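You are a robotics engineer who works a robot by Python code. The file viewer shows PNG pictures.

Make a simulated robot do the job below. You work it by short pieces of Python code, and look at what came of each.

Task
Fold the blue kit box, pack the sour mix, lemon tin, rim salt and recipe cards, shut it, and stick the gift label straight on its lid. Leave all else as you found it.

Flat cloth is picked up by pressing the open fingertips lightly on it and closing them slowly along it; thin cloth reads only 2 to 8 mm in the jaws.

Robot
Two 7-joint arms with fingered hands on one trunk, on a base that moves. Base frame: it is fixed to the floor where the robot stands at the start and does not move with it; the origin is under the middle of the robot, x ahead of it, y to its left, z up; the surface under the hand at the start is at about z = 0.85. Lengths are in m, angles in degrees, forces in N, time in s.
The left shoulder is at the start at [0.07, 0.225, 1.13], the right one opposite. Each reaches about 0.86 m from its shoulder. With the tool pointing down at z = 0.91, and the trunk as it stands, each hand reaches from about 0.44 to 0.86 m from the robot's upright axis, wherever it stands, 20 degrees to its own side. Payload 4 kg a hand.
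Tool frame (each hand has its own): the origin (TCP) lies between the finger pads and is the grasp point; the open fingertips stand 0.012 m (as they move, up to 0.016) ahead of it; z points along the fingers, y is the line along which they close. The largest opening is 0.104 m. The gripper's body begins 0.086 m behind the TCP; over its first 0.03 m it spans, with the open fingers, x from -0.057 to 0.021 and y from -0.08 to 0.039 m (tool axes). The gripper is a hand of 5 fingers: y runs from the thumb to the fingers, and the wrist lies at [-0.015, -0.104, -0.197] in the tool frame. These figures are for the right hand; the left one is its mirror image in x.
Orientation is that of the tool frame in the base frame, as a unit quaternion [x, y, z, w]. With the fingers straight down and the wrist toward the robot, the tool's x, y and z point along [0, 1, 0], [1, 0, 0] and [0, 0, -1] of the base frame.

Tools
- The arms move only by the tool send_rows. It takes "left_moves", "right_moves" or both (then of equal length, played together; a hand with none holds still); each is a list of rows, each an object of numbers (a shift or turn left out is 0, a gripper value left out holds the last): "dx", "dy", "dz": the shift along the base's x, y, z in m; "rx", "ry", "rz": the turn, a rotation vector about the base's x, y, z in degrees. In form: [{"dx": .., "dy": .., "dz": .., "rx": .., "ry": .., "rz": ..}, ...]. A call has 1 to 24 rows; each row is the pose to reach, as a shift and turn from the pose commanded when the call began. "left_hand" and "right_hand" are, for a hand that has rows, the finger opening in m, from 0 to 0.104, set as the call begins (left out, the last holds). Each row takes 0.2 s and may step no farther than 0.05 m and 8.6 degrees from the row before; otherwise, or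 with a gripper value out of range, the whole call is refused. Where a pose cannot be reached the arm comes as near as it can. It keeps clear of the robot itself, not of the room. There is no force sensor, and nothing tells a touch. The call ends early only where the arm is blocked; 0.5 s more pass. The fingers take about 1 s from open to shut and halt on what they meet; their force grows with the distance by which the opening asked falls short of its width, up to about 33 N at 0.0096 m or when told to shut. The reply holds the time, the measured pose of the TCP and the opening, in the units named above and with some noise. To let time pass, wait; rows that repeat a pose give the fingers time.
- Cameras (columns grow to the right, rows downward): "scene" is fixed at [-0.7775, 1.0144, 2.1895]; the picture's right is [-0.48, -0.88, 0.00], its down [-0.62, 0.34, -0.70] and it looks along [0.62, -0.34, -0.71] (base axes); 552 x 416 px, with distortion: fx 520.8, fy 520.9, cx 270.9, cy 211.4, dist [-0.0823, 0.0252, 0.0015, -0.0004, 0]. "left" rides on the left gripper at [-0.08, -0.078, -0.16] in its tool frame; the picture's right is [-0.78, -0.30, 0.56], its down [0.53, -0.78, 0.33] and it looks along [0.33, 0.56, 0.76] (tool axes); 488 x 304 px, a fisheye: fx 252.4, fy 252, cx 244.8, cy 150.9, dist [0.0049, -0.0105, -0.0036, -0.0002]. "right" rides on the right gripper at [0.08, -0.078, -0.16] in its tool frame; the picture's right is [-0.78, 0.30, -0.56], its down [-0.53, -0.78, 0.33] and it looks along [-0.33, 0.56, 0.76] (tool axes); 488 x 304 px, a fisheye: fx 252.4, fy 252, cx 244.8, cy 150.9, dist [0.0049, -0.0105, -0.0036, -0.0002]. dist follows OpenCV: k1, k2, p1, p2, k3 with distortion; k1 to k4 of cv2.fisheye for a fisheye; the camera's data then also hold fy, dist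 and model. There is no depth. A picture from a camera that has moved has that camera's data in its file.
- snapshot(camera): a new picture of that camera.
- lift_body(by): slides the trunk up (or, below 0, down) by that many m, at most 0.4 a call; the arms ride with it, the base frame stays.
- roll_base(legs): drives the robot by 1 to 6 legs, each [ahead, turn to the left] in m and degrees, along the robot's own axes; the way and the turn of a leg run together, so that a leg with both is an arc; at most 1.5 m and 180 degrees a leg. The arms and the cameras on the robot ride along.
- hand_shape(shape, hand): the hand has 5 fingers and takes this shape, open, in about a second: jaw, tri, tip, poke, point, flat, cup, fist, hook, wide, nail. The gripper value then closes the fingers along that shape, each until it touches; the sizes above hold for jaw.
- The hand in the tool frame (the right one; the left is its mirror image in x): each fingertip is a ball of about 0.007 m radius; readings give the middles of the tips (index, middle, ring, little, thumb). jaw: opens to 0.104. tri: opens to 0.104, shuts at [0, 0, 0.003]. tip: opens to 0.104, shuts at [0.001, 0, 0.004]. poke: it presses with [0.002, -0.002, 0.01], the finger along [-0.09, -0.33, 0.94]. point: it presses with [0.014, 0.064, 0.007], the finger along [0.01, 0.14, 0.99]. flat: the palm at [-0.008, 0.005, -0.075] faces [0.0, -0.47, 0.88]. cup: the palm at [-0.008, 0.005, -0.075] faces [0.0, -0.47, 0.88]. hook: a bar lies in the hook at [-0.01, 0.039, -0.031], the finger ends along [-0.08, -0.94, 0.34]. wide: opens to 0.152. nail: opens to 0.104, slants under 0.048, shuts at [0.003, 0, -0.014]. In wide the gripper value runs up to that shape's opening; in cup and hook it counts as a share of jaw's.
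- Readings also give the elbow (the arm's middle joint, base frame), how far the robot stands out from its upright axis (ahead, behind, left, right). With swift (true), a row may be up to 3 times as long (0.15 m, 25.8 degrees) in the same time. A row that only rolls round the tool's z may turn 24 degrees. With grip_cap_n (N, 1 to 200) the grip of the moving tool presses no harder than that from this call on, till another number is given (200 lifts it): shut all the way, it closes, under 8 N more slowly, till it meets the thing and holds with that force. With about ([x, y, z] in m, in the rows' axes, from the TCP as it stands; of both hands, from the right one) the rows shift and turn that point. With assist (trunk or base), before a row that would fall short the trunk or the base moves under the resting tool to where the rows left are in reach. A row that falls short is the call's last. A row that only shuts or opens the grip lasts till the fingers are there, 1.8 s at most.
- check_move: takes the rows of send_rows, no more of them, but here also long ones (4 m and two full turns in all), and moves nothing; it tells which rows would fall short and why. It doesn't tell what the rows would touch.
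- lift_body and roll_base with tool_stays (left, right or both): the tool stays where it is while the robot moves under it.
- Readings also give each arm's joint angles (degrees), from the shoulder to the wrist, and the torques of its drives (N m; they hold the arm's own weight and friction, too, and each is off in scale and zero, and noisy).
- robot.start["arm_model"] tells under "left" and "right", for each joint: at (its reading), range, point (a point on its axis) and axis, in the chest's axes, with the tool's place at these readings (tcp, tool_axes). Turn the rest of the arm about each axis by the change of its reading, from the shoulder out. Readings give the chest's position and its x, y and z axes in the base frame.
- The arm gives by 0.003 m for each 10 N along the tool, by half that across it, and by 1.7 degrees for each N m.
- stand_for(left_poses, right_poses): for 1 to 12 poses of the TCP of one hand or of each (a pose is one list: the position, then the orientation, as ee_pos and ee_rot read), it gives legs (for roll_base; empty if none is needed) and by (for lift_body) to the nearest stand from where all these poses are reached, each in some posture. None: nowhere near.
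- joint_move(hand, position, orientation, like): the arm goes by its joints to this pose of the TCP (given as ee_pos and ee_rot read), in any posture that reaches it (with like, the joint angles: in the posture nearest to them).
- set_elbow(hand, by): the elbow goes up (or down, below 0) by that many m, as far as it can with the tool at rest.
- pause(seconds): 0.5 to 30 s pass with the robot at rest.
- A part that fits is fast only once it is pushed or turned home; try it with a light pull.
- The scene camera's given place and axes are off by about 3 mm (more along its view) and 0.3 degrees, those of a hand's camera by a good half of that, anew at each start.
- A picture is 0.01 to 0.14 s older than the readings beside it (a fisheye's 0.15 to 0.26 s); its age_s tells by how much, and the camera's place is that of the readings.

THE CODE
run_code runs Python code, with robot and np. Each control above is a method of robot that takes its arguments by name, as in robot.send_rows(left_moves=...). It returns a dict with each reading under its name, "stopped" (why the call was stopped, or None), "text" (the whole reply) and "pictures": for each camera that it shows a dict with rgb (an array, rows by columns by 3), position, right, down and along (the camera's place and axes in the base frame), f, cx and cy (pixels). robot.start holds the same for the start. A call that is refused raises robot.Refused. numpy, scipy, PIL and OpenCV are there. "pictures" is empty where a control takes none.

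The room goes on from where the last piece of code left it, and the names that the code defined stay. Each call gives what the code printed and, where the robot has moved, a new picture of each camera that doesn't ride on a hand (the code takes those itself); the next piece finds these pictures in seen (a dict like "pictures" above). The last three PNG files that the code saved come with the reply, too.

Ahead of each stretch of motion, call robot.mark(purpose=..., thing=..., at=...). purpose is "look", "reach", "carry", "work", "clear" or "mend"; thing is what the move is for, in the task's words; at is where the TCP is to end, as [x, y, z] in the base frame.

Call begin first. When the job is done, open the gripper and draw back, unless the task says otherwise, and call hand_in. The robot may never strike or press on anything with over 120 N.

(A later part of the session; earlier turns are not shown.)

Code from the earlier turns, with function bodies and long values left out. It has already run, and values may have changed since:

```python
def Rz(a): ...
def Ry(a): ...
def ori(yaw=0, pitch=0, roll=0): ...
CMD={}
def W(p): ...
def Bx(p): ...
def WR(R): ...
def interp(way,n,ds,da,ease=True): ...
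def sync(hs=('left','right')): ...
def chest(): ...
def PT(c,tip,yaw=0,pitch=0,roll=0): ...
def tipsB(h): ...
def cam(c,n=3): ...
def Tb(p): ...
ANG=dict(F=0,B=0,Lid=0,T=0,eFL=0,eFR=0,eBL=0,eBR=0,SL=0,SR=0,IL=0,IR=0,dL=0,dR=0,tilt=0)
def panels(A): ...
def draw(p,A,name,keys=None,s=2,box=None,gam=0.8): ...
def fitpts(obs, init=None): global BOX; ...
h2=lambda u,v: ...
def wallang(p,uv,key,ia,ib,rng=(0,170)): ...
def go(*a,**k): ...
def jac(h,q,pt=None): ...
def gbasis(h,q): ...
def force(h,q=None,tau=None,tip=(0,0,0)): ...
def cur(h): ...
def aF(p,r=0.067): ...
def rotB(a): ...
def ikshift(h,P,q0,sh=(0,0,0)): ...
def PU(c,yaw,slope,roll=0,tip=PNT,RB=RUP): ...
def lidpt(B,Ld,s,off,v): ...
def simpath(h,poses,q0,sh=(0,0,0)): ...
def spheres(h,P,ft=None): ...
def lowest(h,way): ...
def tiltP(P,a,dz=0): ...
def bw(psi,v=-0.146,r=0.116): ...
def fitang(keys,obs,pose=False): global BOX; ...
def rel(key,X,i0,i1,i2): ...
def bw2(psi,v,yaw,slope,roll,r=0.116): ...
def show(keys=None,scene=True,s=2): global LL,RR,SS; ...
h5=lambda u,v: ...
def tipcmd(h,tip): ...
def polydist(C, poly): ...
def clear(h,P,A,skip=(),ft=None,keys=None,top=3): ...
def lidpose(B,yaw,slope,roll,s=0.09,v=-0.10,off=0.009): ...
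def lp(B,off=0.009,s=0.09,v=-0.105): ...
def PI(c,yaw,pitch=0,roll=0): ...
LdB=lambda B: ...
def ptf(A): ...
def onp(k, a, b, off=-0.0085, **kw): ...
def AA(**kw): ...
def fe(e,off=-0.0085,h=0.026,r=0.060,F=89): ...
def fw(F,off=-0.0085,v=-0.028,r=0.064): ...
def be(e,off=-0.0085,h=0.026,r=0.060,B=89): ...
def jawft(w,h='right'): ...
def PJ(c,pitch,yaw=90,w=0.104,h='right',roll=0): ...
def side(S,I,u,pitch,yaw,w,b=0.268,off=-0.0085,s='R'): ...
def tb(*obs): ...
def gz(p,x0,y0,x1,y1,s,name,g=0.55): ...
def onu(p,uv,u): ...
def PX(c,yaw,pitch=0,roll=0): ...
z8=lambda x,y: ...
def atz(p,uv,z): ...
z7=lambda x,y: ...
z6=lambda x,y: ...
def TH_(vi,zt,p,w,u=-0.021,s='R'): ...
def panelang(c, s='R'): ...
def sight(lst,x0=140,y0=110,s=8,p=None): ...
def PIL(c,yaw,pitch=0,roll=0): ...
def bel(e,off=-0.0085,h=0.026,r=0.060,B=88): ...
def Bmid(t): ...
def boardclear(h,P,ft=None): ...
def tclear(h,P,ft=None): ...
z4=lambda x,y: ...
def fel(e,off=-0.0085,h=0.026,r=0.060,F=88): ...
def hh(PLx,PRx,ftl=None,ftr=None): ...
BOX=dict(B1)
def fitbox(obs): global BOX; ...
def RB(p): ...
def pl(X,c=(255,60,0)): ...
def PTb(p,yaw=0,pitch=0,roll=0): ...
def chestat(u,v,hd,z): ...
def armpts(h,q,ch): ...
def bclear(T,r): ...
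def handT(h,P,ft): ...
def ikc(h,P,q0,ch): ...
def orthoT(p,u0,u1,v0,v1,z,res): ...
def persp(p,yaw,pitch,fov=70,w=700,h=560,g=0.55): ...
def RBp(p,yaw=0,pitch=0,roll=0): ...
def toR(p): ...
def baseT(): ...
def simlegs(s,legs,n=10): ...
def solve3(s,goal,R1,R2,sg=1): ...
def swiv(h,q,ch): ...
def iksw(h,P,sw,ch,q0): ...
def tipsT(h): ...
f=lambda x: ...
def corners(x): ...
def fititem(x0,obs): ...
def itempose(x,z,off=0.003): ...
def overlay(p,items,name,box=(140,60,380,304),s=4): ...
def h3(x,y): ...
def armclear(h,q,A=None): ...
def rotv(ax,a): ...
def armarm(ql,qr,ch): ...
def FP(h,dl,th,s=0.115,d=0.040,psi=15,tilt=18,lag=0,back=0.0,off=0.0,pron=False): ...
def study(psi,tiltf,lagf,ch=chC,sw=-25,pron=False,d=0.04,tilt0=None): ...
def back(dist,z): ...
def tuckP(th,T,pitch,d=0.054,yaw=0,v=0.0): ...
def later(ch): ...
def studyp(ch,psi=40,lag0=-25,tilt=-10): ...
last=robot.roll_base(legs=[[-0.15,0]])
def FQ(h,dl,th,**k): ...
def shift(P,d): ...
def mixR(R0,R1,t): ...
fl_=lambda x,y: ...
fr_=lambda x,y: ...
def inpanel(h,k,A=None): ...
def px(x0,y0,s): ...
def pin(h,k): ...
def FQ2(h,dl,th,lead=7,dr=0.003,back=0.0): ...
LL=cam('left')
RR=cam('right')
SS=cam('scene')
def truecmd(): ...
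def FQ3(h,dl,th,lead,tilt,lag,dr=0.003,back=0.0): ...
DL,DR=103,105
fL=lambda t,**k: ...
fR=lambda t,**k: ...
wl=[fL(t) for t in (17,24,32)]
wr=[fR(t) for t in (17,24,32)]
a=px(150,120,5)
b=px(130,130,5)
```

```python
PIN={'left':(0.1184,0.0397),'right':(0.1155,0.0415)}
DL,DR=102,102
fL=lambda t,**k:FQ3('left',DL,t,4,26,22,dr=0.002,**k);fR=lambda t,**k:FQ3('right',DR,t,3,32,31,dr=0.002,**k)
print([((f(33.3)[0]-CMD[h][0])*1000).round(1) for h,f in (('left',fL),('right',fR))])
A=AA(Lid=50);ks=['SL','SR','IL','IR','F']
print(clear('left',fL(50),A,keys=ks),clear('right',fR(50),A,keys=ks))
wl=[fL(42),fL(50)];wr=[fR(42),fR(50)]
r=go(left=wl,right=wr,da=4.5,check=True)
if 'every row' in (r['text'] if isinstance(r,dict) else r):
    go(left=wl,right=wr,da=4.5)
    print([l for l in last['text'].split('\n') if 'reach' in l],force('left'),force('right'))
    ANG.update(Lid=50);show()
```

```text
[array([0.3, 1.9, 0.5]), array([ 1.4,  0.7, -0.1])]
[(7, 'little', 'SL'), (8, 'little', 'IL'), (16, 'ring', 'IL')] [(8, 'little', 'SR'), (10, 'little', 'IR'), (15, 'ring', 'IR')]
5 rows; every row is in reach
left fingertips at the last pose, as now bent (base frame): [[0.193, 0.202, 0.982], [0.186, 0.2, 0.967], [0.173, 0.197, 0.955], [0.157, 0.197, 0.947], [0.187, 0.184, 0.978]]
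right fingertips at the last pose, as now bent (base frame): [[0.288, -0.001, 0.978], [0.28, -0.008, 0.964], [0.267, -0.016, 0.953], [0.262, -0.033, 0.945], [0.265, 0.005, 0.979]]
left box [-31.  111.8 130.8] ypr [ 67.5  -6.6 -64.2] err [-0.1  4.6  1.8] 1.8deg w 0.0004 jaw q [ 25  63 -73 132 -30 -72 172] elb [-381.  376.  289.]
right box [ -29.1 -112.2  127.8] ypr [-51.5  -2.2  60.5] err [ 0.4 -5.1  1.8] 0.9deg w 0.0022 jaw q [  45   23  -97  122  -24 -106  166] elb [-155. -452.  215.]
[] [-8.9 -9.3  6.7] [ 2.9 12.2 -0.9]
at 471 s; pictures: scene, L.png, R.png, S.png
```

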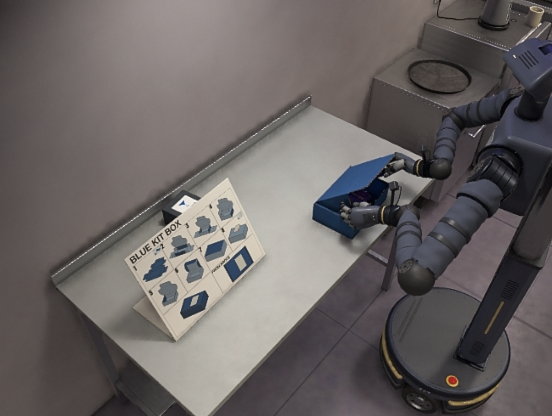

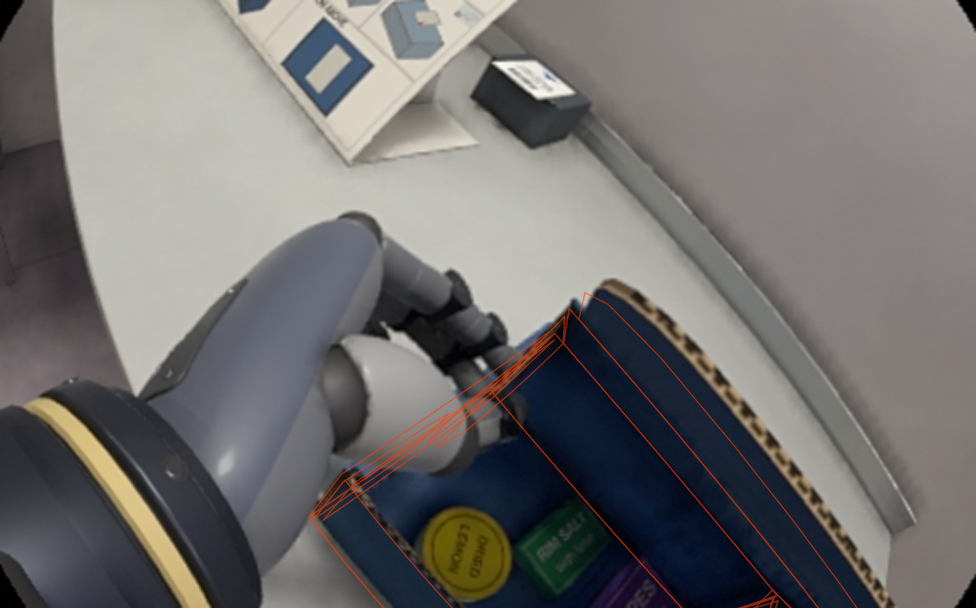

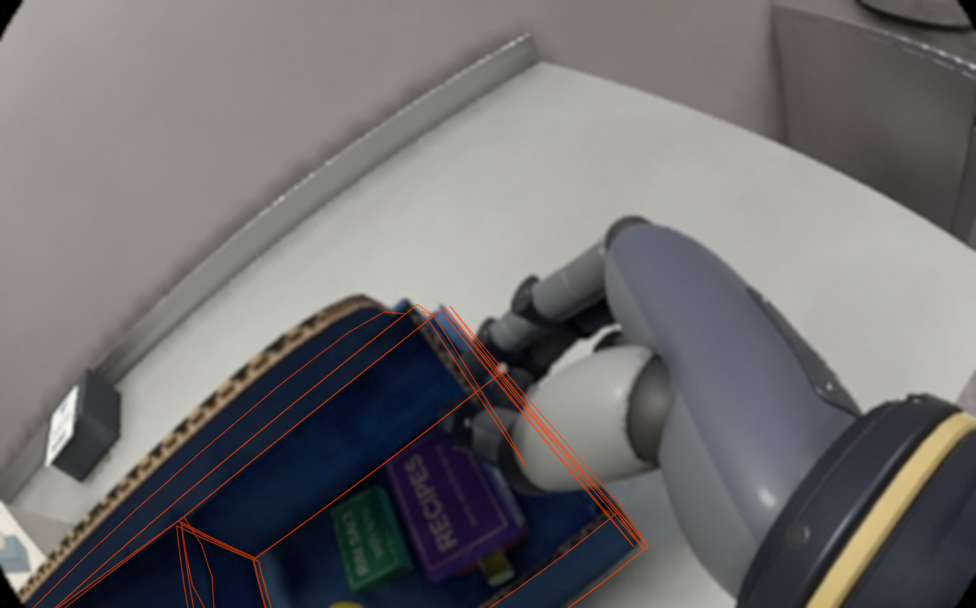

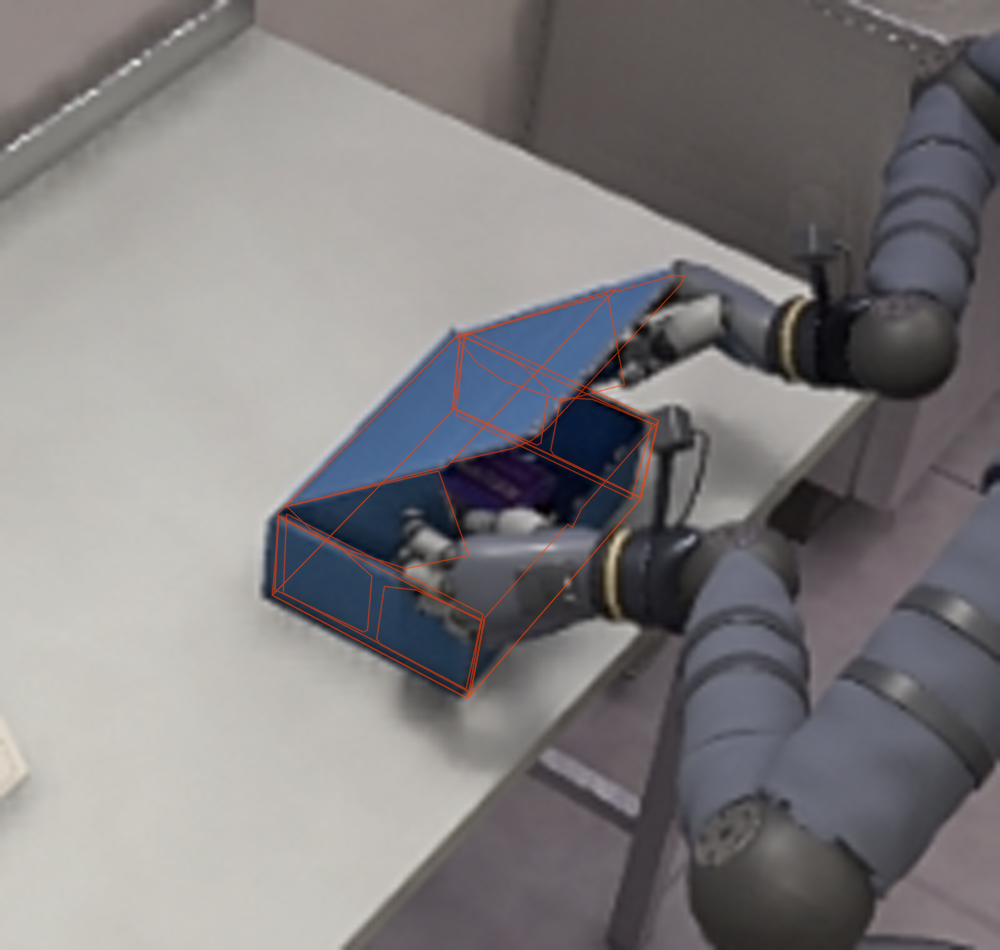

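```python
def tuckP(th,T,pitch,d=0.054,yaw=0,v=0.0,off=0.0,tip=(0.002,0,0.003)):
    c=onp('T',0.318+d,v,off,Lid=th,T=T);return PT(c,tip,yaw,pitch,0)
def BSP(u=0.0925,z=0.066,lean=12,yaw=87):
    R=WR(Ry(-lean)@ori(yaw,0,0));return (W((u,0,z))-R@[0.003,0,0.003],R)
print(BSP()[1][:,2]@Rz(BOX['th']))
b=baseT()
for z in (1.288,1.34,1.39):
    ch=chestat(*b,z);print('chest',z)
    q,e=iksw('right',BSP(),-20,ch,[55,25,-70,70,90,-55,-55]);print(' backstop',q.round(),round(e,3))
    q=np.array([10,30,-40,120,0,-20,20.])
    for th,T,p in ((45,0,58),(44,30,70),(44,60,82),(52,85,65),(58,104,50),(68,104,50)):
        P=tuckP(th,T,p);q,e=iksw('left',P,-30,ch,q);Tt,r,el=armpts('left',q,ch);print(' tuck',(Bx(P[0])*1000).round(),q.round(),round(e,3),el.round(2),tclear('left',P,jawft(0.003,'left')))
```

```text
[ 0.2079 -0.     -0.9781]
chest 1.288
 backstop [ 63.  11. -79.  71.  70. -48. -30.] 0.0
 tuck [-64.  -2. 236.] [ 30.  46. -84. 141. -60. -83.  84.] 0.003 [-0.2   0.3   0.23] ('tMCP', 212)
 tuck [-77.  -2. 215.] [ 26.  46. -90. 132. -81. -84.  95.] 0.0 [-0.22  0.3   0.22] ('tMCP', 176)
 tuck [-78.  -2. 186.] [ 22.  43. -90. 118. -98. -86. 108.] 0.0 [-0.23  0.28  0.2 ] ('flange', 127)
 tuck [-79.  -2. 144.] [ 24.  44. -93. 123. -81. -84. 102.] 0.0 [-0.22  0.29  0.21] ('tMCP', 112)
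 tuck [-69.  -2. 119.] [ 25.  45. -88. 128. -62. -79.  95.] 0.0 [-0.22  0.29  0.21] ('thumb', 102)
 tuck [-73.  -2.  92.] [ 24.  44. -90. 124. -65. -79.  99.] 0.0 [-0.22  0.29  0.21] ('thumb', 75)
chest 1.34
 backstop [ 59.   9. -81.  64.  71. -42. -35.] 0.0
 tuck [-64.  -2. 236.] [ 27.  46. -86. 134. -66. -81.  91.] 0.0 [-0.21  0.3   0.27] ('tMCP', 212)
 tuck [-77.  -2. 215.] [ 24.  44. -91. 123. -85. -84. 103.] 0.0 [-0.22  0.29  0.26] ('tMCP', 176)
 tuck [-78.  -2. 186.] [  20.   39.  -90.  107. -101.  -89.  115.] 0.0 [-0.23  0.27  0.24] ('flange', 127)
 tuck [-79.  -2. 144.] [ 22.  41. -93. 113. -84. -85. 110.] 0.0 [-0.23  0.28  0.25] ('tMCP', 112)
 tuck [-69.  -2. 119.] [ 22.  43. -89. 118. -66. -78. 103.] 0.0 [-0.23  0.28  0.25] ('thumb', 102)
 tuck [-73.  -2.  92.] [ 21.  41. -91. 113. -69. -78. 107.] 0.0 [-0.23  0.28  0.25] ('thumb', 75)
chest 1.39
 backstop [ 56.   5. -82.  55.  75. -37. -42.] 0.0
 tuck [-64.  -2. 236.] [ 24.  44. -88. 125. -71. -80.  99.] 0.0 [-0.22  0.29  0.31] ('tMCP', 212)
 tuck [-77.  -2. 215.] [ 21.  41. -92. 113. -89. -85. 110.] 0.0 [-0.23  0.28  0.3 ] ('tMCP', 176)
 tuck [-78.  -2. 186.] [  18.   35.  -91.   96. -102.  -92.  122.] 0.0 [-0.23  0.25  0.27] ('flange', 127)
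 tuck [-79.  -2. 144.] [ 20.  38. -94. 102. -87. -85. 117.] 0.0 [-0.23  0.26  0.28] ('tMCP', 112)
 tuck [-69.  -2. 119.] [ 20.  40. -90. 108. -70. -76. 110.] 0.0 [-0.23  0.27  0.29] ('thumb', 102)
 tuck [-73.  -2.  92.] [ 19.  38. -91. 103. -72. -77. 114.] 0.0 [-0.23  0.26  0.28] ('thumb', 75)
at 471 s; pictures: none, as the robot has not moved
```

```python
DL,DR=93,93
fL=lambda t,**k:FQ3('left',DL,t,2,26,22,dr=0.0,**k);fR=lambda t,**k:FQ3('right',DR,t,2,32,31,dr=0.0,**k)
robot.mark(purpose='clear',thing='blue kit box lid dust flaps',at=list(fR(48,back=0.06)[0]))
go(left=fL(49.5),right=fR(49.5),lw=0.026,rw=0.026,hold=3,grip_cap_n=200)
print([l for l in last['text'].split('\n') if 'reach' in l])
wl=[fL(49,back=0.03),fL(49,back=0.06)];wr=[fR(49,back=0.03),fR(49,back=0.06)]
r=go(left=wl,right=wr,ds=0.02,check=True)
show()
```

```text
left box [-31.3 113.7 132.6] ypr [ 52.3   2.5 -58.8] err [1.  0.3 1.6] 0.9deg w 0.0279 jaw q [ 24  67 -70 133 -27 -64 163] elb [-391.  386.  307.]
right box [ -31.1 -113.9  129.3] ypr [-38.2   4.7  55. ] err [-0.1 -0.4  1.3] 1.5deg w 0.0277 jaw q [  42   27  -93  126  -24 -100  154] elb [-166. -470.  215.]
[]
4 rows; every row is in reach
left fingertips at the last pose, as now bent (base frame): [[0.144, 0.194, 1.014], [0.136, 0.195, 1.0], [0.124, 0.198, 0.988], [0.107, 0.204, 0.982], [0.132, 0.154, 1.009]]
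right fingertips at the last pose, as now bent (base frame): [[0.247, -0.031, 1.011], [0.244, -0.04, 0.997], [0.241, -0.052, 0.986], [0.238, -0.07, 0.981], [0.206, -0.021, 1.005]]
at 473 s; pictures: scene, L.png, R.png, S.png
```

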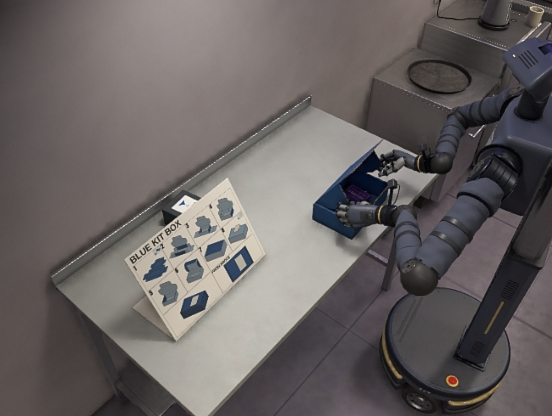

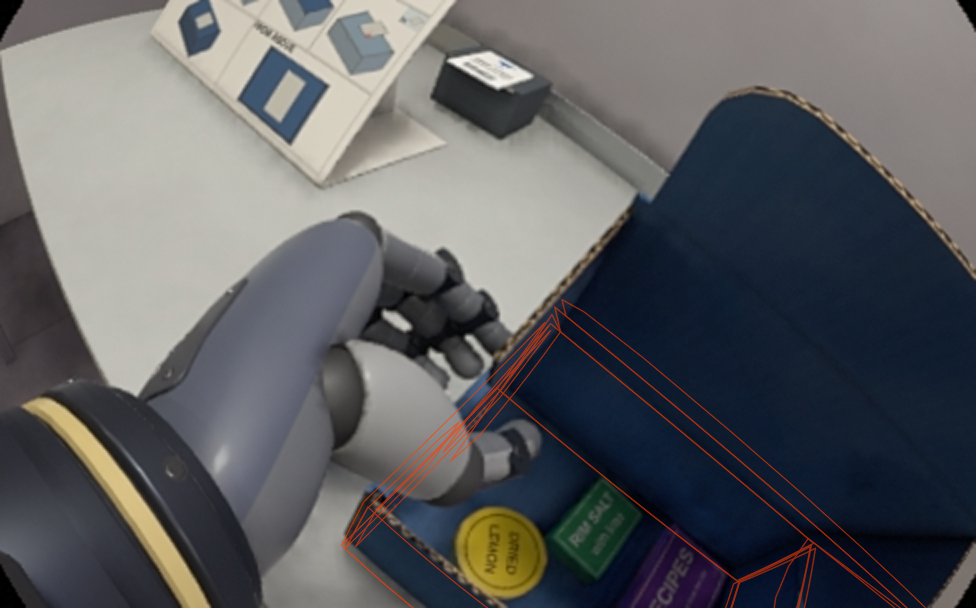

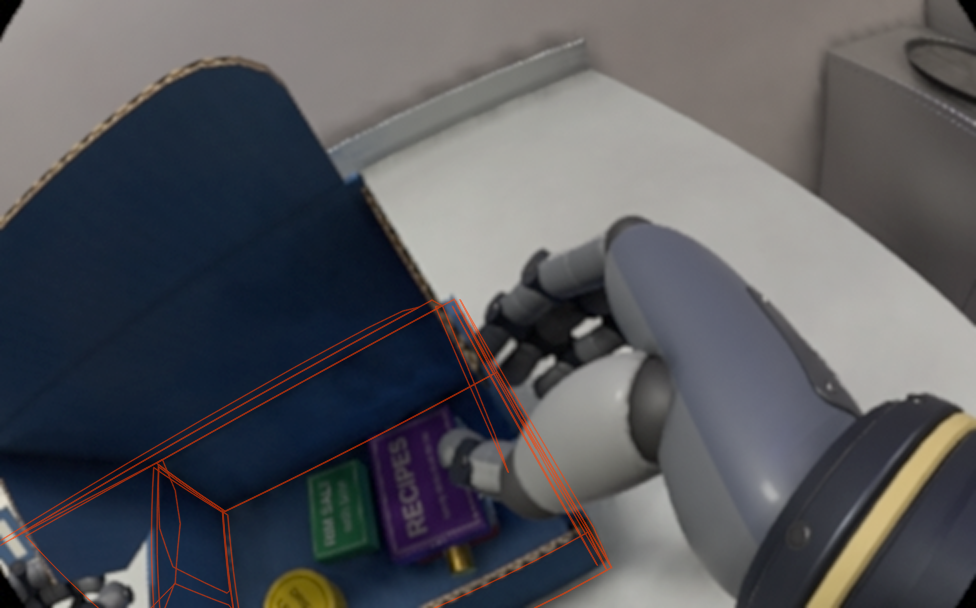

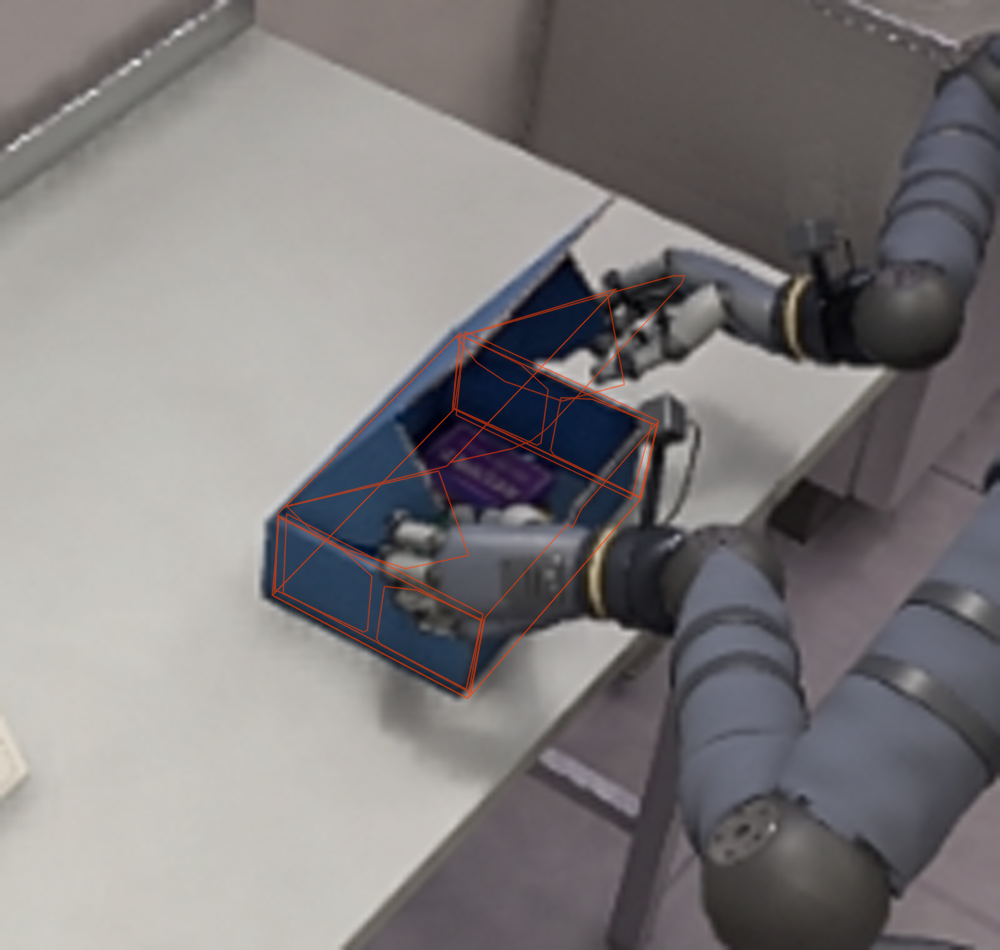

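```python
LL=cam('left');RR=cam('right');SS=cam('scene')
gz(LL,160,80,360,280,5,'L.png',0.42);gz(RR,150,70,330,290,4.5,'R.png',0.42);gz(RR,0,200,150,304,7,'R2.png',0.42)
print(tipsB('left'),tipsB('right'))
```

```text
[[-12.7 128.  136.6]
 [-22.1 131.7 121.1]
 [-30.2 138.4 109.9]
 [-44.8 150.9 103.7]
 [-41.2  95.1 130.6]] [[ -11.  -124.8  133.3]
 [ -17.4 -130.3  118.8]
 [ -24.7 -140.8  107.6]
 [ -35.8 -155.8  103.4]
 [ -44.9  -98.1  126.5]]
at 473 s; pictures: L.png, R.png, R2.png
```

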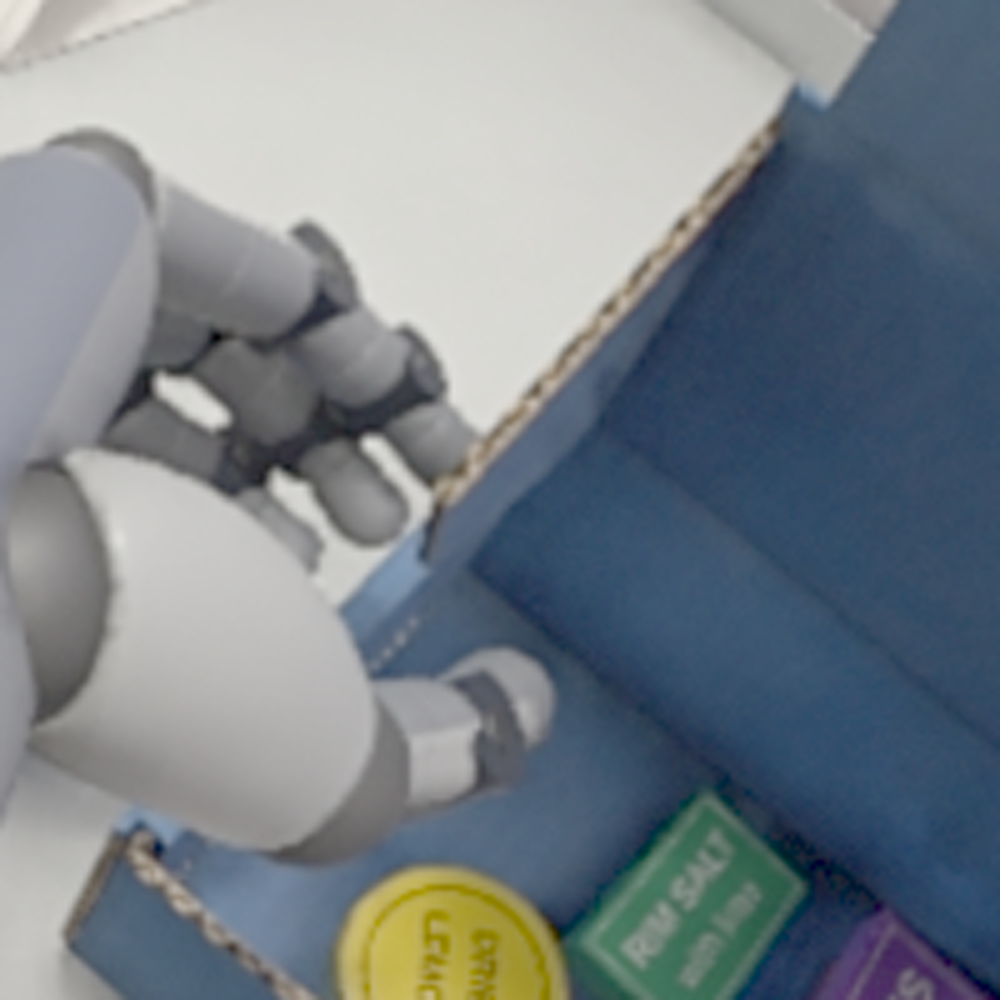

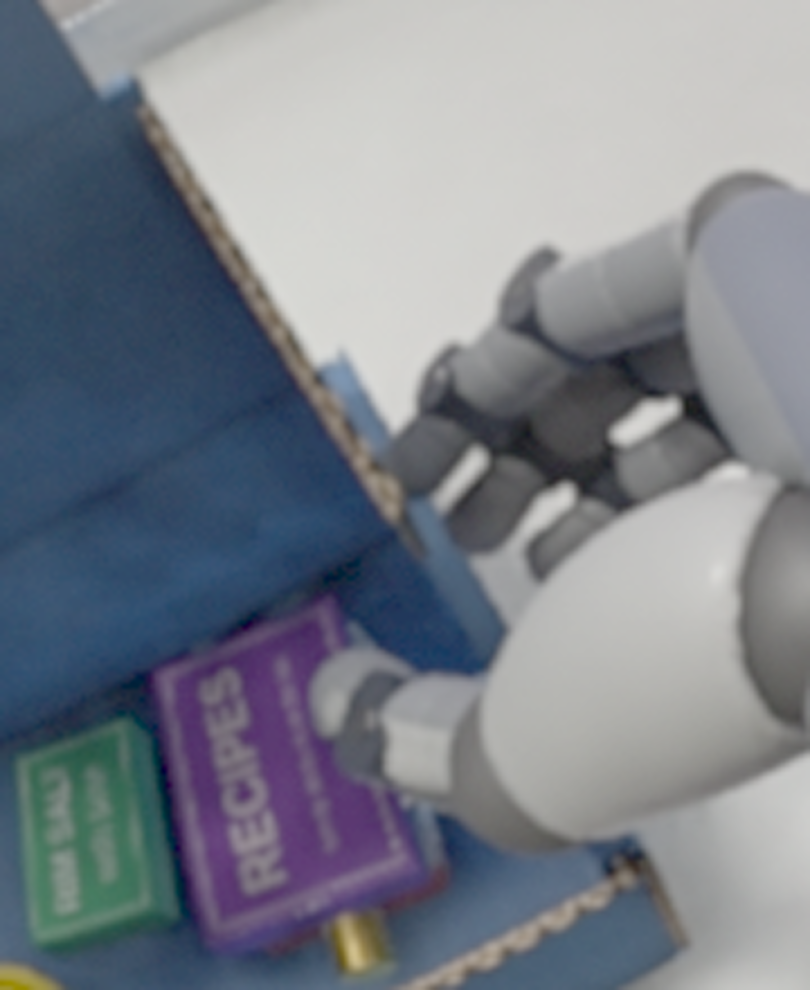

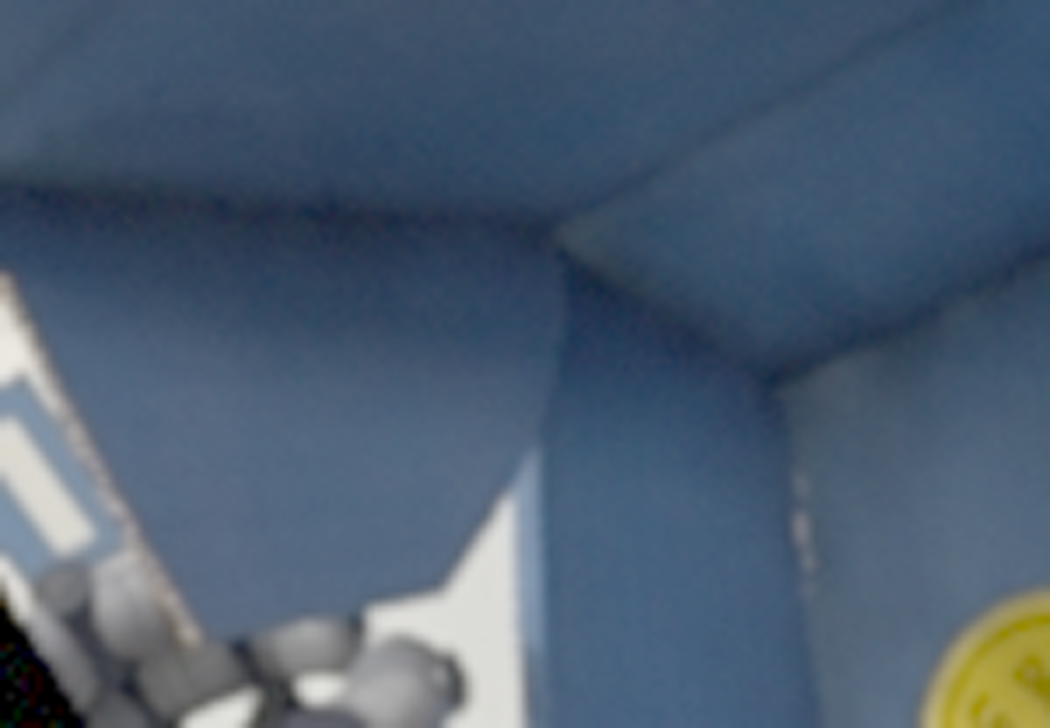

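```python
a=px(160,80,5);b=px(150,70,4.5);c=px(0,200,7)
ANG.update(Lid=32,dL=87,dR=87,T=1)
fitang(['Lid','dL','dR','T'],[(LL,a(438,497),'dL',4),(LL,a(775,125),'dL',5),(LL,a(797,88),'Lid',2),(RR,b(398,512),'dR',4),(RR,b(143,106),'dR',5),(RR,b(136,82),'Lid',3),(LL,a(116,828),'SL',1),(RR,b(638,842),'SR',1),(LL,a(70,938),'SL',0),(RR,b(686,942),'SR',0),(LL,(440,78),'T',(4,5)),(RR,(40,75),'T',(4,5)),(LL,a(280,985),'F',(2,3)),(RR,b(440,975),'F',(5,6)),(RR,b(340,353),'SR',2),(RR,c(445,587),'dL',3)],pose=True)
print(Tb(BOX['O']),BOX['th']);draw(LL,ANG,'L.png');draw(RR,ANG,'R.png')
def tuckP(th,T,pitch,psi=0,d=0.054,v=0.0,off=0.0,tip=(-0.002,0,0.003),back=0.0):
    c=onp('T',0.318+d+back,v,off,Lid=th,T=T);R=WR(ori(0,pitch,0)@rotv((0,1,0),psi));return (W(c)-R@np.array(tip),R)
print(tuckP(32,0,40,30)[1][:,2]@Rz(BOX['th']))
for psi in (15,25,35):
    q=np.array([50,15,-80,115,-30,-90,70.]);print('psi',psi)
    for th,T,p in ((32,0,38),(42,0,55),(42,30,68),(42,60,80),(52,85,65),(58,104,50),(68,104,50)):
        P=tuckP(th,T,p,psi);q,e=iksw('right',P,-20,chest(),q);Tt,r,el=armpts('right',q,chest());print(' ',(Bx(P[0])*1000).round(),q.round(),round(e,3),el.round(2),tclear('right',P,jawft(0.003)))
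```

```text
{'Lid': 33.2, 'dL': 86.3, 'dR': 86.8, 'T': -1.5} [3.3034 3.7531 0.255 ] res [-0.6 -0.3 -1.5  1.2 -0.6  0.7 -0.9 -1.4  2.4  1.  -1.  -2.2  0.   0.7  0.   2.7 -2.3  1.5 -0.5  1.3 -4.4  4.5  0.9  2.6  1.1 -0.4  1.  -2.9]
[0.1505 0.002  0.    ] 24.130619453096017
[ 0.5567  0.5    -0.6634]
psi 15
  [-25.   1. 266.] [  65.    5.  -90.  121.  -11. -109.   96.] 0.0 [ 0.08 -0.34  0.3 ] ('thumb', 250)
  [-56.   1. 244.] [  59.    3. -104.  118.  -38. -112.   95.] 0.0 [ 0.06 -0.33  0.26] ('tMCP', 223)
  [-72.   1. 220.] [  54.    2. -112.  110.  -56. -112.   96.] 0.0 [ 0.04 -0.33  0.24] ('flange', 183)
  [-75.   1. 192.] [  49.    2. -117.   98.  -71. -110.  100.] 0.0 [ 0.02 -0.34  0.21] ('wrist', 122)
  [-79.   1. 144.] [  49.    0. -118.  101.  -55. -112.  106.] 0.0 [ 0.02 -0.33  0.22] ('tMCP', 111)
  [-69.   1. 119.] [  52.    2. -114.  105.  -39. -108.  111.] 0.0 [ 0.03 -0.34  0.23] ('thumb', 102)
  [-73.   1.  92.] [  50.    1. -117.  101.  -40. -108.  114.] 0.0 [ 0.03 -0.33  0.22] ('thumb', 75)
psi 25
  [-25.   1. 266.] [ 64.  11. -90. 125. -14. -98. 101.] 0.0 [ 0.08 -0.38  0.29] ('thumb', 250)
  [-56.   1. 244.] [  58.    9. -104.  122.  -42. -101.  101.] 0.0 [ 0.06 -0.37  0.26] ('tMCP', 221)
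  [-72.   1. 220.] [  53.    8. -112.  114.  -60. -102.  103.] 0.0 [ 0.05 -0.37  0.24] ('wrist', 171)
  [-75.   1. 192.] [  48.    8. -115.  102.  -75. -100.  106.] 0.0 [ 0.03 -0.37  0.21] ('wrist', 110)
  [-79.   1. 144.] [  49.    7. -117.  104.  -61. -102.  113.] 0.0 [ 0.03 -0.37  0.21] ('tMCP', 110)
  [-69.   1. 119.] [  51.    8. -114.  108.  -45.  -99.  117.] 0.0 [ 0.04 -0.37  0.22] ('thumb', 102)
  [-73.   1.  93.] [  49.    8. -116.  104.  -47.  -98.  120.] 0.0 [ 0.03 -0.37  0.21] ('thumb', 76)
psi 35
  [-25.  -0. 266.] [ 61.  18. -90. 127. -18. -86. 108.] 0.0 [ 0.07 -0.42  0.28] ('thumb', 250)
  [-56.  -0. 244.] [  56.   16. -103.  124.  -46.  -89.  109.] 0.0 [ 0.06 -0.41  0.25] ('wrist', 210)
  [-72.  -0. 220.] [  52.   15. -110.  116.  -65.  -89.  111.] 0.0 [ 0.04 -0.41  0.23] ('wrist', 155)
  [-75.  -0. 192.] [  47.   15. -112.  104.  -81.  -88.  115.] 0.0 [ 0.02 -0.41  0.21] ('wrist', 94)
  [-79.  -0. 144.] [  47.   13. -115.  105.  -68.  -91.  120.] 0.0 [ 0.02 -0.4   0.21] ('flange', 102)
  [-69.  -0. 119.] [  49.   15. -113.  109.  -53.  -87.  124.] 0.0 [ 0.03 -0.41  0.22] ('tMCP', 99)
  [-73.  -0.  93.] [  47.   14. -115.  104.  -55.  -87.  128.] 0.0 [ 0.02 -0.41  0.21] ('tMCP', 73)
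at 473 s; pictures: L.png, R.png
```

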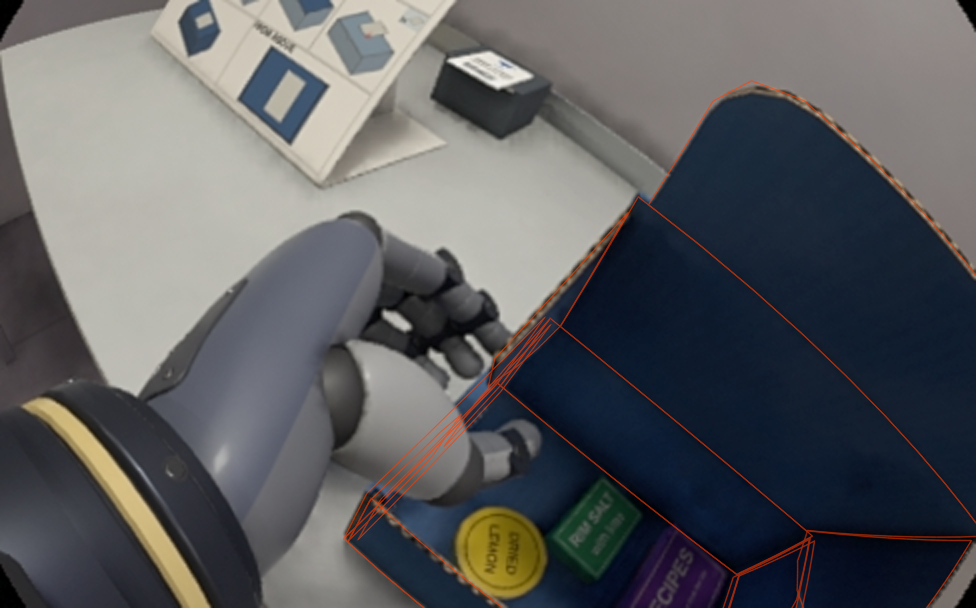

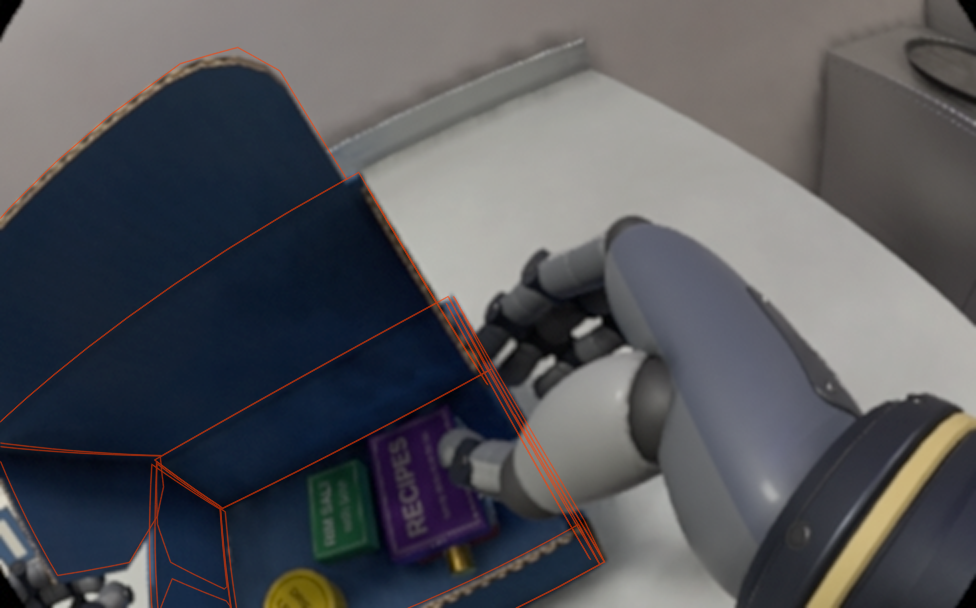

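```python
PSI=25;th1=ANG['Lid']
K1=tuckP(th1,0,36,PSI,back=0.045);K2=tuckP(th1,0,36,PSI)
R0_=CMD['right']
W1=shift(R0_,(-0.04,0,0.015));W2=(W((-0.105,-0.075,0.225)),mixR(R0_[1],K1[1],0.55));W3=(shift(K1,(-0.02,-0.01,0.0))[0],K1[1])
way=[W1,W2,W3,K1];q=last['right_joint angles']
for P in interp([R0_]+way+[K2],14,0.04,8):
    q,e=iksw('right',P,-22,chest(),q)
    print((Bx(P[0])*1000).round(),clear('right',P,ANG,ft=jawft(0.03),top=1),hh(CMD['left'],P),armarm(last['left_joint angles'],q,chest()),q.round(),round(e,3))
go(right=way+[K2],check=True);
```

```text
[ -57. -115.  136.] [(-1, 'index', 'dR')] (160, 'cam', 'cam') 197 [  52.   23. -105.  128.  -19. -110.  164.] 0.0
[ -76. -115.  144.] [(8, 'index', 'dR')] (162, 'cam', 'cam') 201 [  47.   23. -102.  131.  -24. -112.  158.] 0.001
[ -81. -108.  158.] [(13, 'index', 'dR')] (155, 'cam', 'cam') 201 [  45.   22. -100.  132.  -27. -112.  150.] 0.002
[ -87. -101.  173.] [(22, 'middle', 'dR')] (149, 'cam', 'cam') 201 [  44.   21.  -98.  134.  -30. -112.  141.] 0.002
[-92. -93. 189.] [(35, 'ring', 'dR')] (145, 'cam', 'cam') 201 [  43.   20.  -96.  135.  -32. -112.  132.] 0.002
[-99. -84. 207.] [(40, 'iPIP', 'T')] (143, 'cam', 'cam') 203 [  43.   18.  -94.  137.  -33. -112.  123.] 0.002
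[-105.  -75.  224.] [(38, 'iPIP', 'T')] (144, 'cam', 'cam') 205 [  43.   16.  -93.  139.  -34. -112.  114.] 0.002
[-96. -58. 245.] [(33, 'iPIP', 'T')] (133, 'cam', 'tMCP') 199 [  47.   14.  -91.  138.  -29. -112.  108.] 0.002
[-88. -41. 265.] [(24, 'middle', 'T')] (118, 'cam', 'tMCP') 194 [  53.   11.  -89.  137.  -23. -112.  104.] 0.002
[-80. -25. 284.] [(14, 'ring', 'T')] (106, 'cam', 'tMCP') 191 [  60.    9.  -89.  135.  -16. -112.  102.] 0.001
[-72. -11. 301.] [(21, 'ring', 'T')] (99, 'cam', 'tMCP') 191 [  65.    7.  -88.  133.  -11. -111.   99.] 0.0
[-52.   1. 302.] [(21, 'ring', 'T')] (95, 'cam', 'tMCP') 182 [  65.    7.  -86.  129.   -9. -106.   98.] 0.0
[-40.   1. 283.] [(11, 'middle', 'T')] (88, 'cam', 'cam') 172 [  64.    9.  -87.  127.  -11. -102.   99.] 0.0
[-29.   1. 264.] [(11, 'index', 'T')] (72, 'cam', 'cam') 163 [ 62.  11. -89. 125. -13. -99. 100.] 0.0
11 rows; every row is in reach
right fingertips at the last pose, as now bent (base frame): [[0.246, 0.113, 1.126], [0.256, 0.101, 1.119], [0.265, 0.087, 1.117], [0.272, 0.07, 1.122], [0.218, 0.094, 1.1]]
at 473 s; pictures: scene
```

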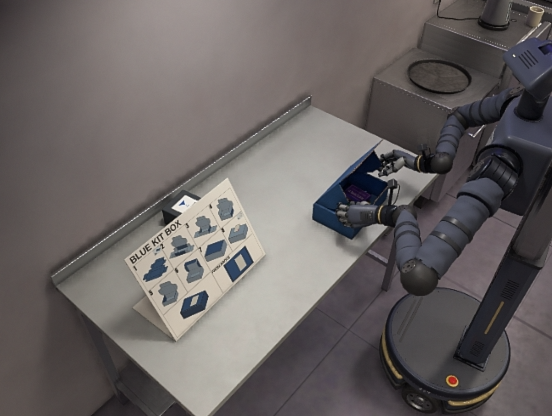

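```python
Kx=tuckP(th1,0,40,38,back=0.045)
W1=shift(R0_,(-0.035,-0.008,0.012));W2=(W((-0.10,-0.11,0.225)),mixR(R0_[1],Kx[1],0.6));W3=(shift(K1,(-0.022,-0.025,0.002))[0],mixR(Kx[1],K1[1],0.5))
way=[W1,W2,W3,K1]
print(min(clear('right',P,ANG,ft=jawft(0.032),top=1)[0] for P in interp([W1]+way[1:],25,0.04,8)))
r=go(right=way,check=True,ds=0.035)
robot.mark(purpose='reach',thing='blue kit box tuck flap',at=list(K2[0]))
if 'every row' in (r['text'] if isinstance(r,dict) else r): go(right=way,rw=0.032,ds=0.035)
print([l for l in last['text'].split('\n') if 'reach' in l]);show()
```

```text
(9, 'index', 'dR')
12 rows; every row is in reach
right fingertips at the last pose, as now bent (base frame): [[0.225, 0.103, 1.164], [0.235, 0.091, 1.157], [0.244, 0.077, 1.155], [0.251, 0.06, 1.16], [0.197, 0.084, 1.138]]
left box [-36.7 111.5 129.9] ypr [ 52.2   2.3 -58.8] err [-0.4  0.  -1.1] 0.9deg w 0.0269 jaw q [ 24  67 -70 133 -27 -64 163] elb [-394.  386.  307.]
right box [-50.9  -0.3 303.9] ypr [15.7 37.4 20.1] err [ 1.  -0.9  1.6] 1.5deg w 0.0306 jaw q [  62    8  -82  129   -9 -105   94] elb [ -93. -357.  285.]
[]
at 476 s; pictures: scene, L.png, R.png, S.png
```

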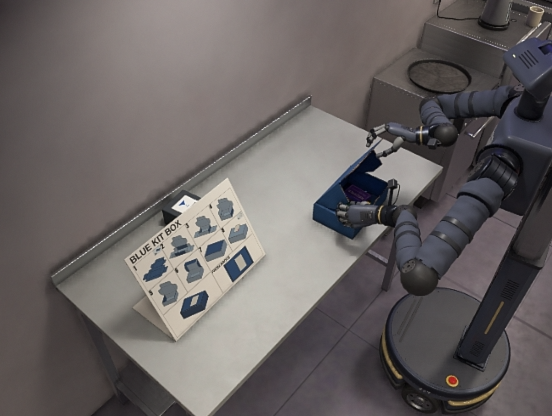

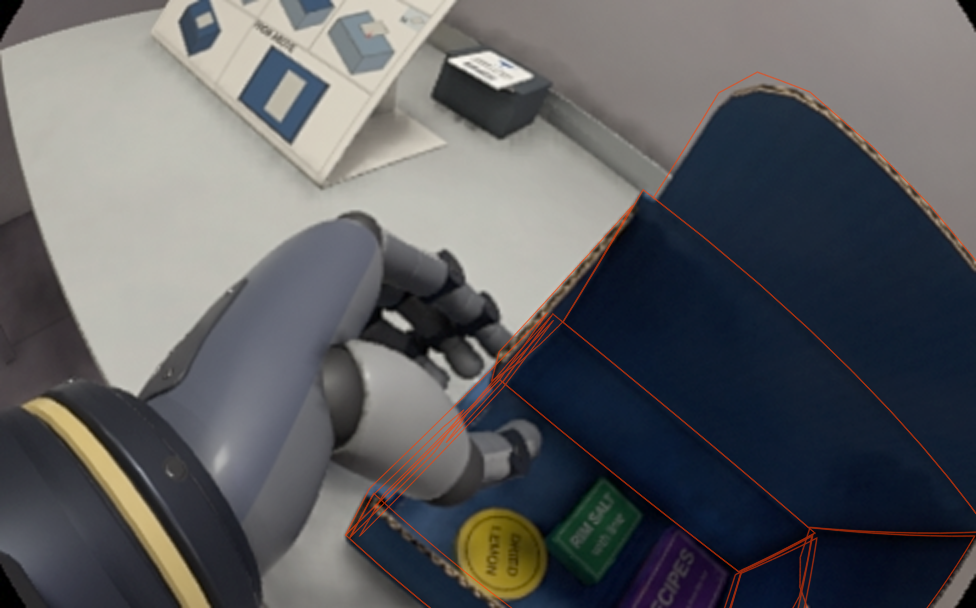

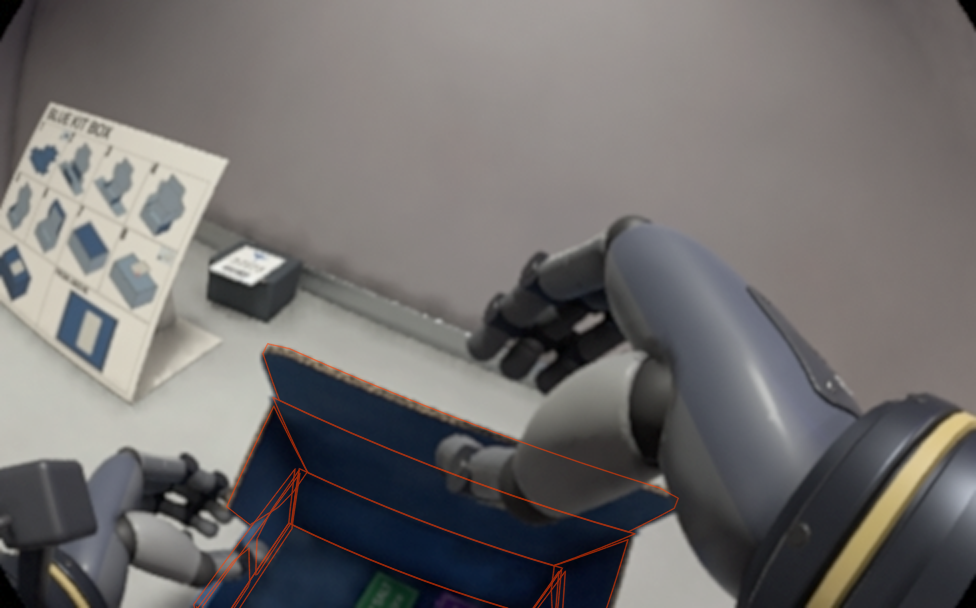

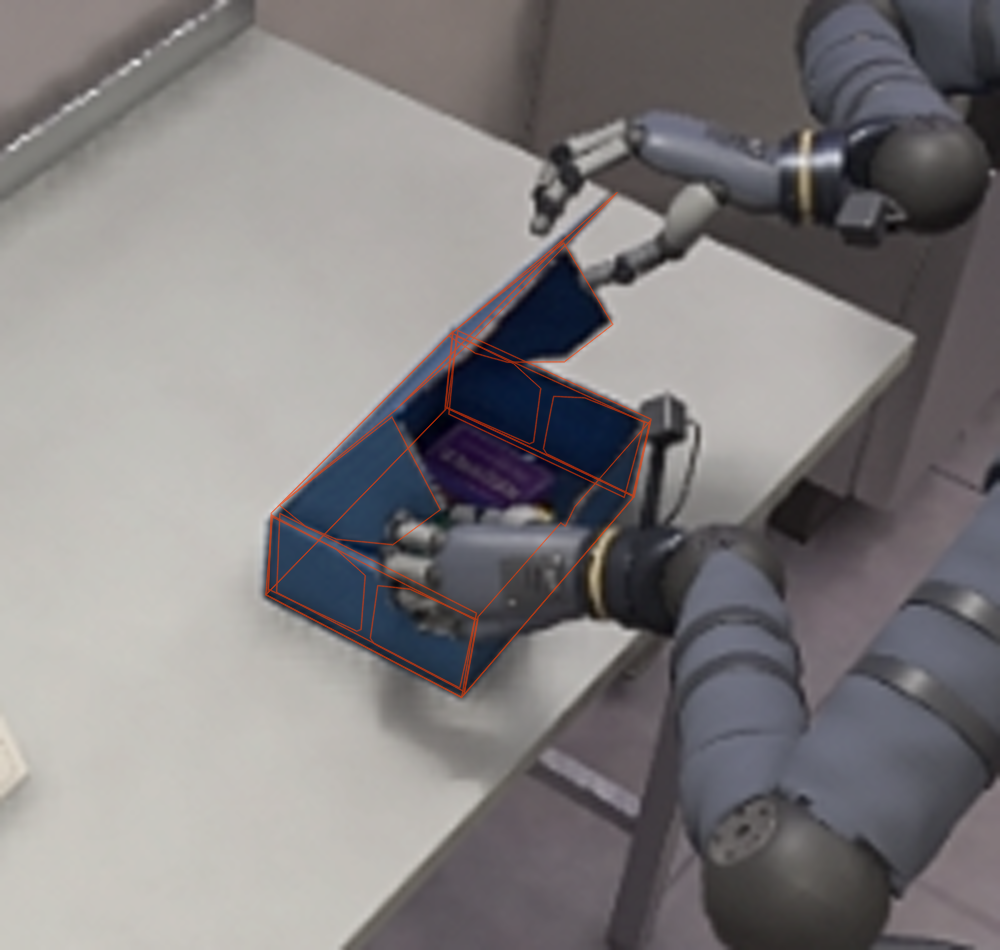

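```python
sync()
K2=tuckP(33.4,0,35,PSI)
go(right=K2,ds=0.02,quiet=True)
print(inpanel('right','T',AA(Lid=33.4,T=0))-[159,0,0])
go(right=K2,rw=0.0,grip_cap_n=20)
print(inpanel('right','T',AA(Lid=33.4,T=0))-[159,0,0],force('right'))
show()
```

```text
[[ 57.9   9.4 -21.4]
 [ 51.1  -6.4 -22.8]
 [ 47.8 -22.7 -23. ]
 [ 53.3 -41.9 -23.7]
 [ 54.    3.2  25.5]]
left box [-36.6 111.8 129.6] ypr [ 52.3   2.2 -58.8] err [ 0.1  0.3 -0.4] 0.1deg w 0.0279 jaw q [ 24  67 -70 133 -27 -65 163] elb [-394.  387.  305.]
right box [-30.3   1.7 263.7] ypr [14.7 37.3 19.9] err [-1.2  1.1  0.2] 0.5deg w 0.0 jaw q [ 60  10 -86 125 -13 -98  97] elb [ -99. -378.  273.]
[[ 57.8   8.6  -2.8]
 [ 50.7  -6.7  -3.9]
 [ 46.3 -22.8  -3.9]
 [ 50.1 -42.9  -3.3]
 [ 55.4   3.1  10.1]] [ 4.8  2.8 -0.8]
at 479 s; pictures: scene, L.png, R.png, S.png
```

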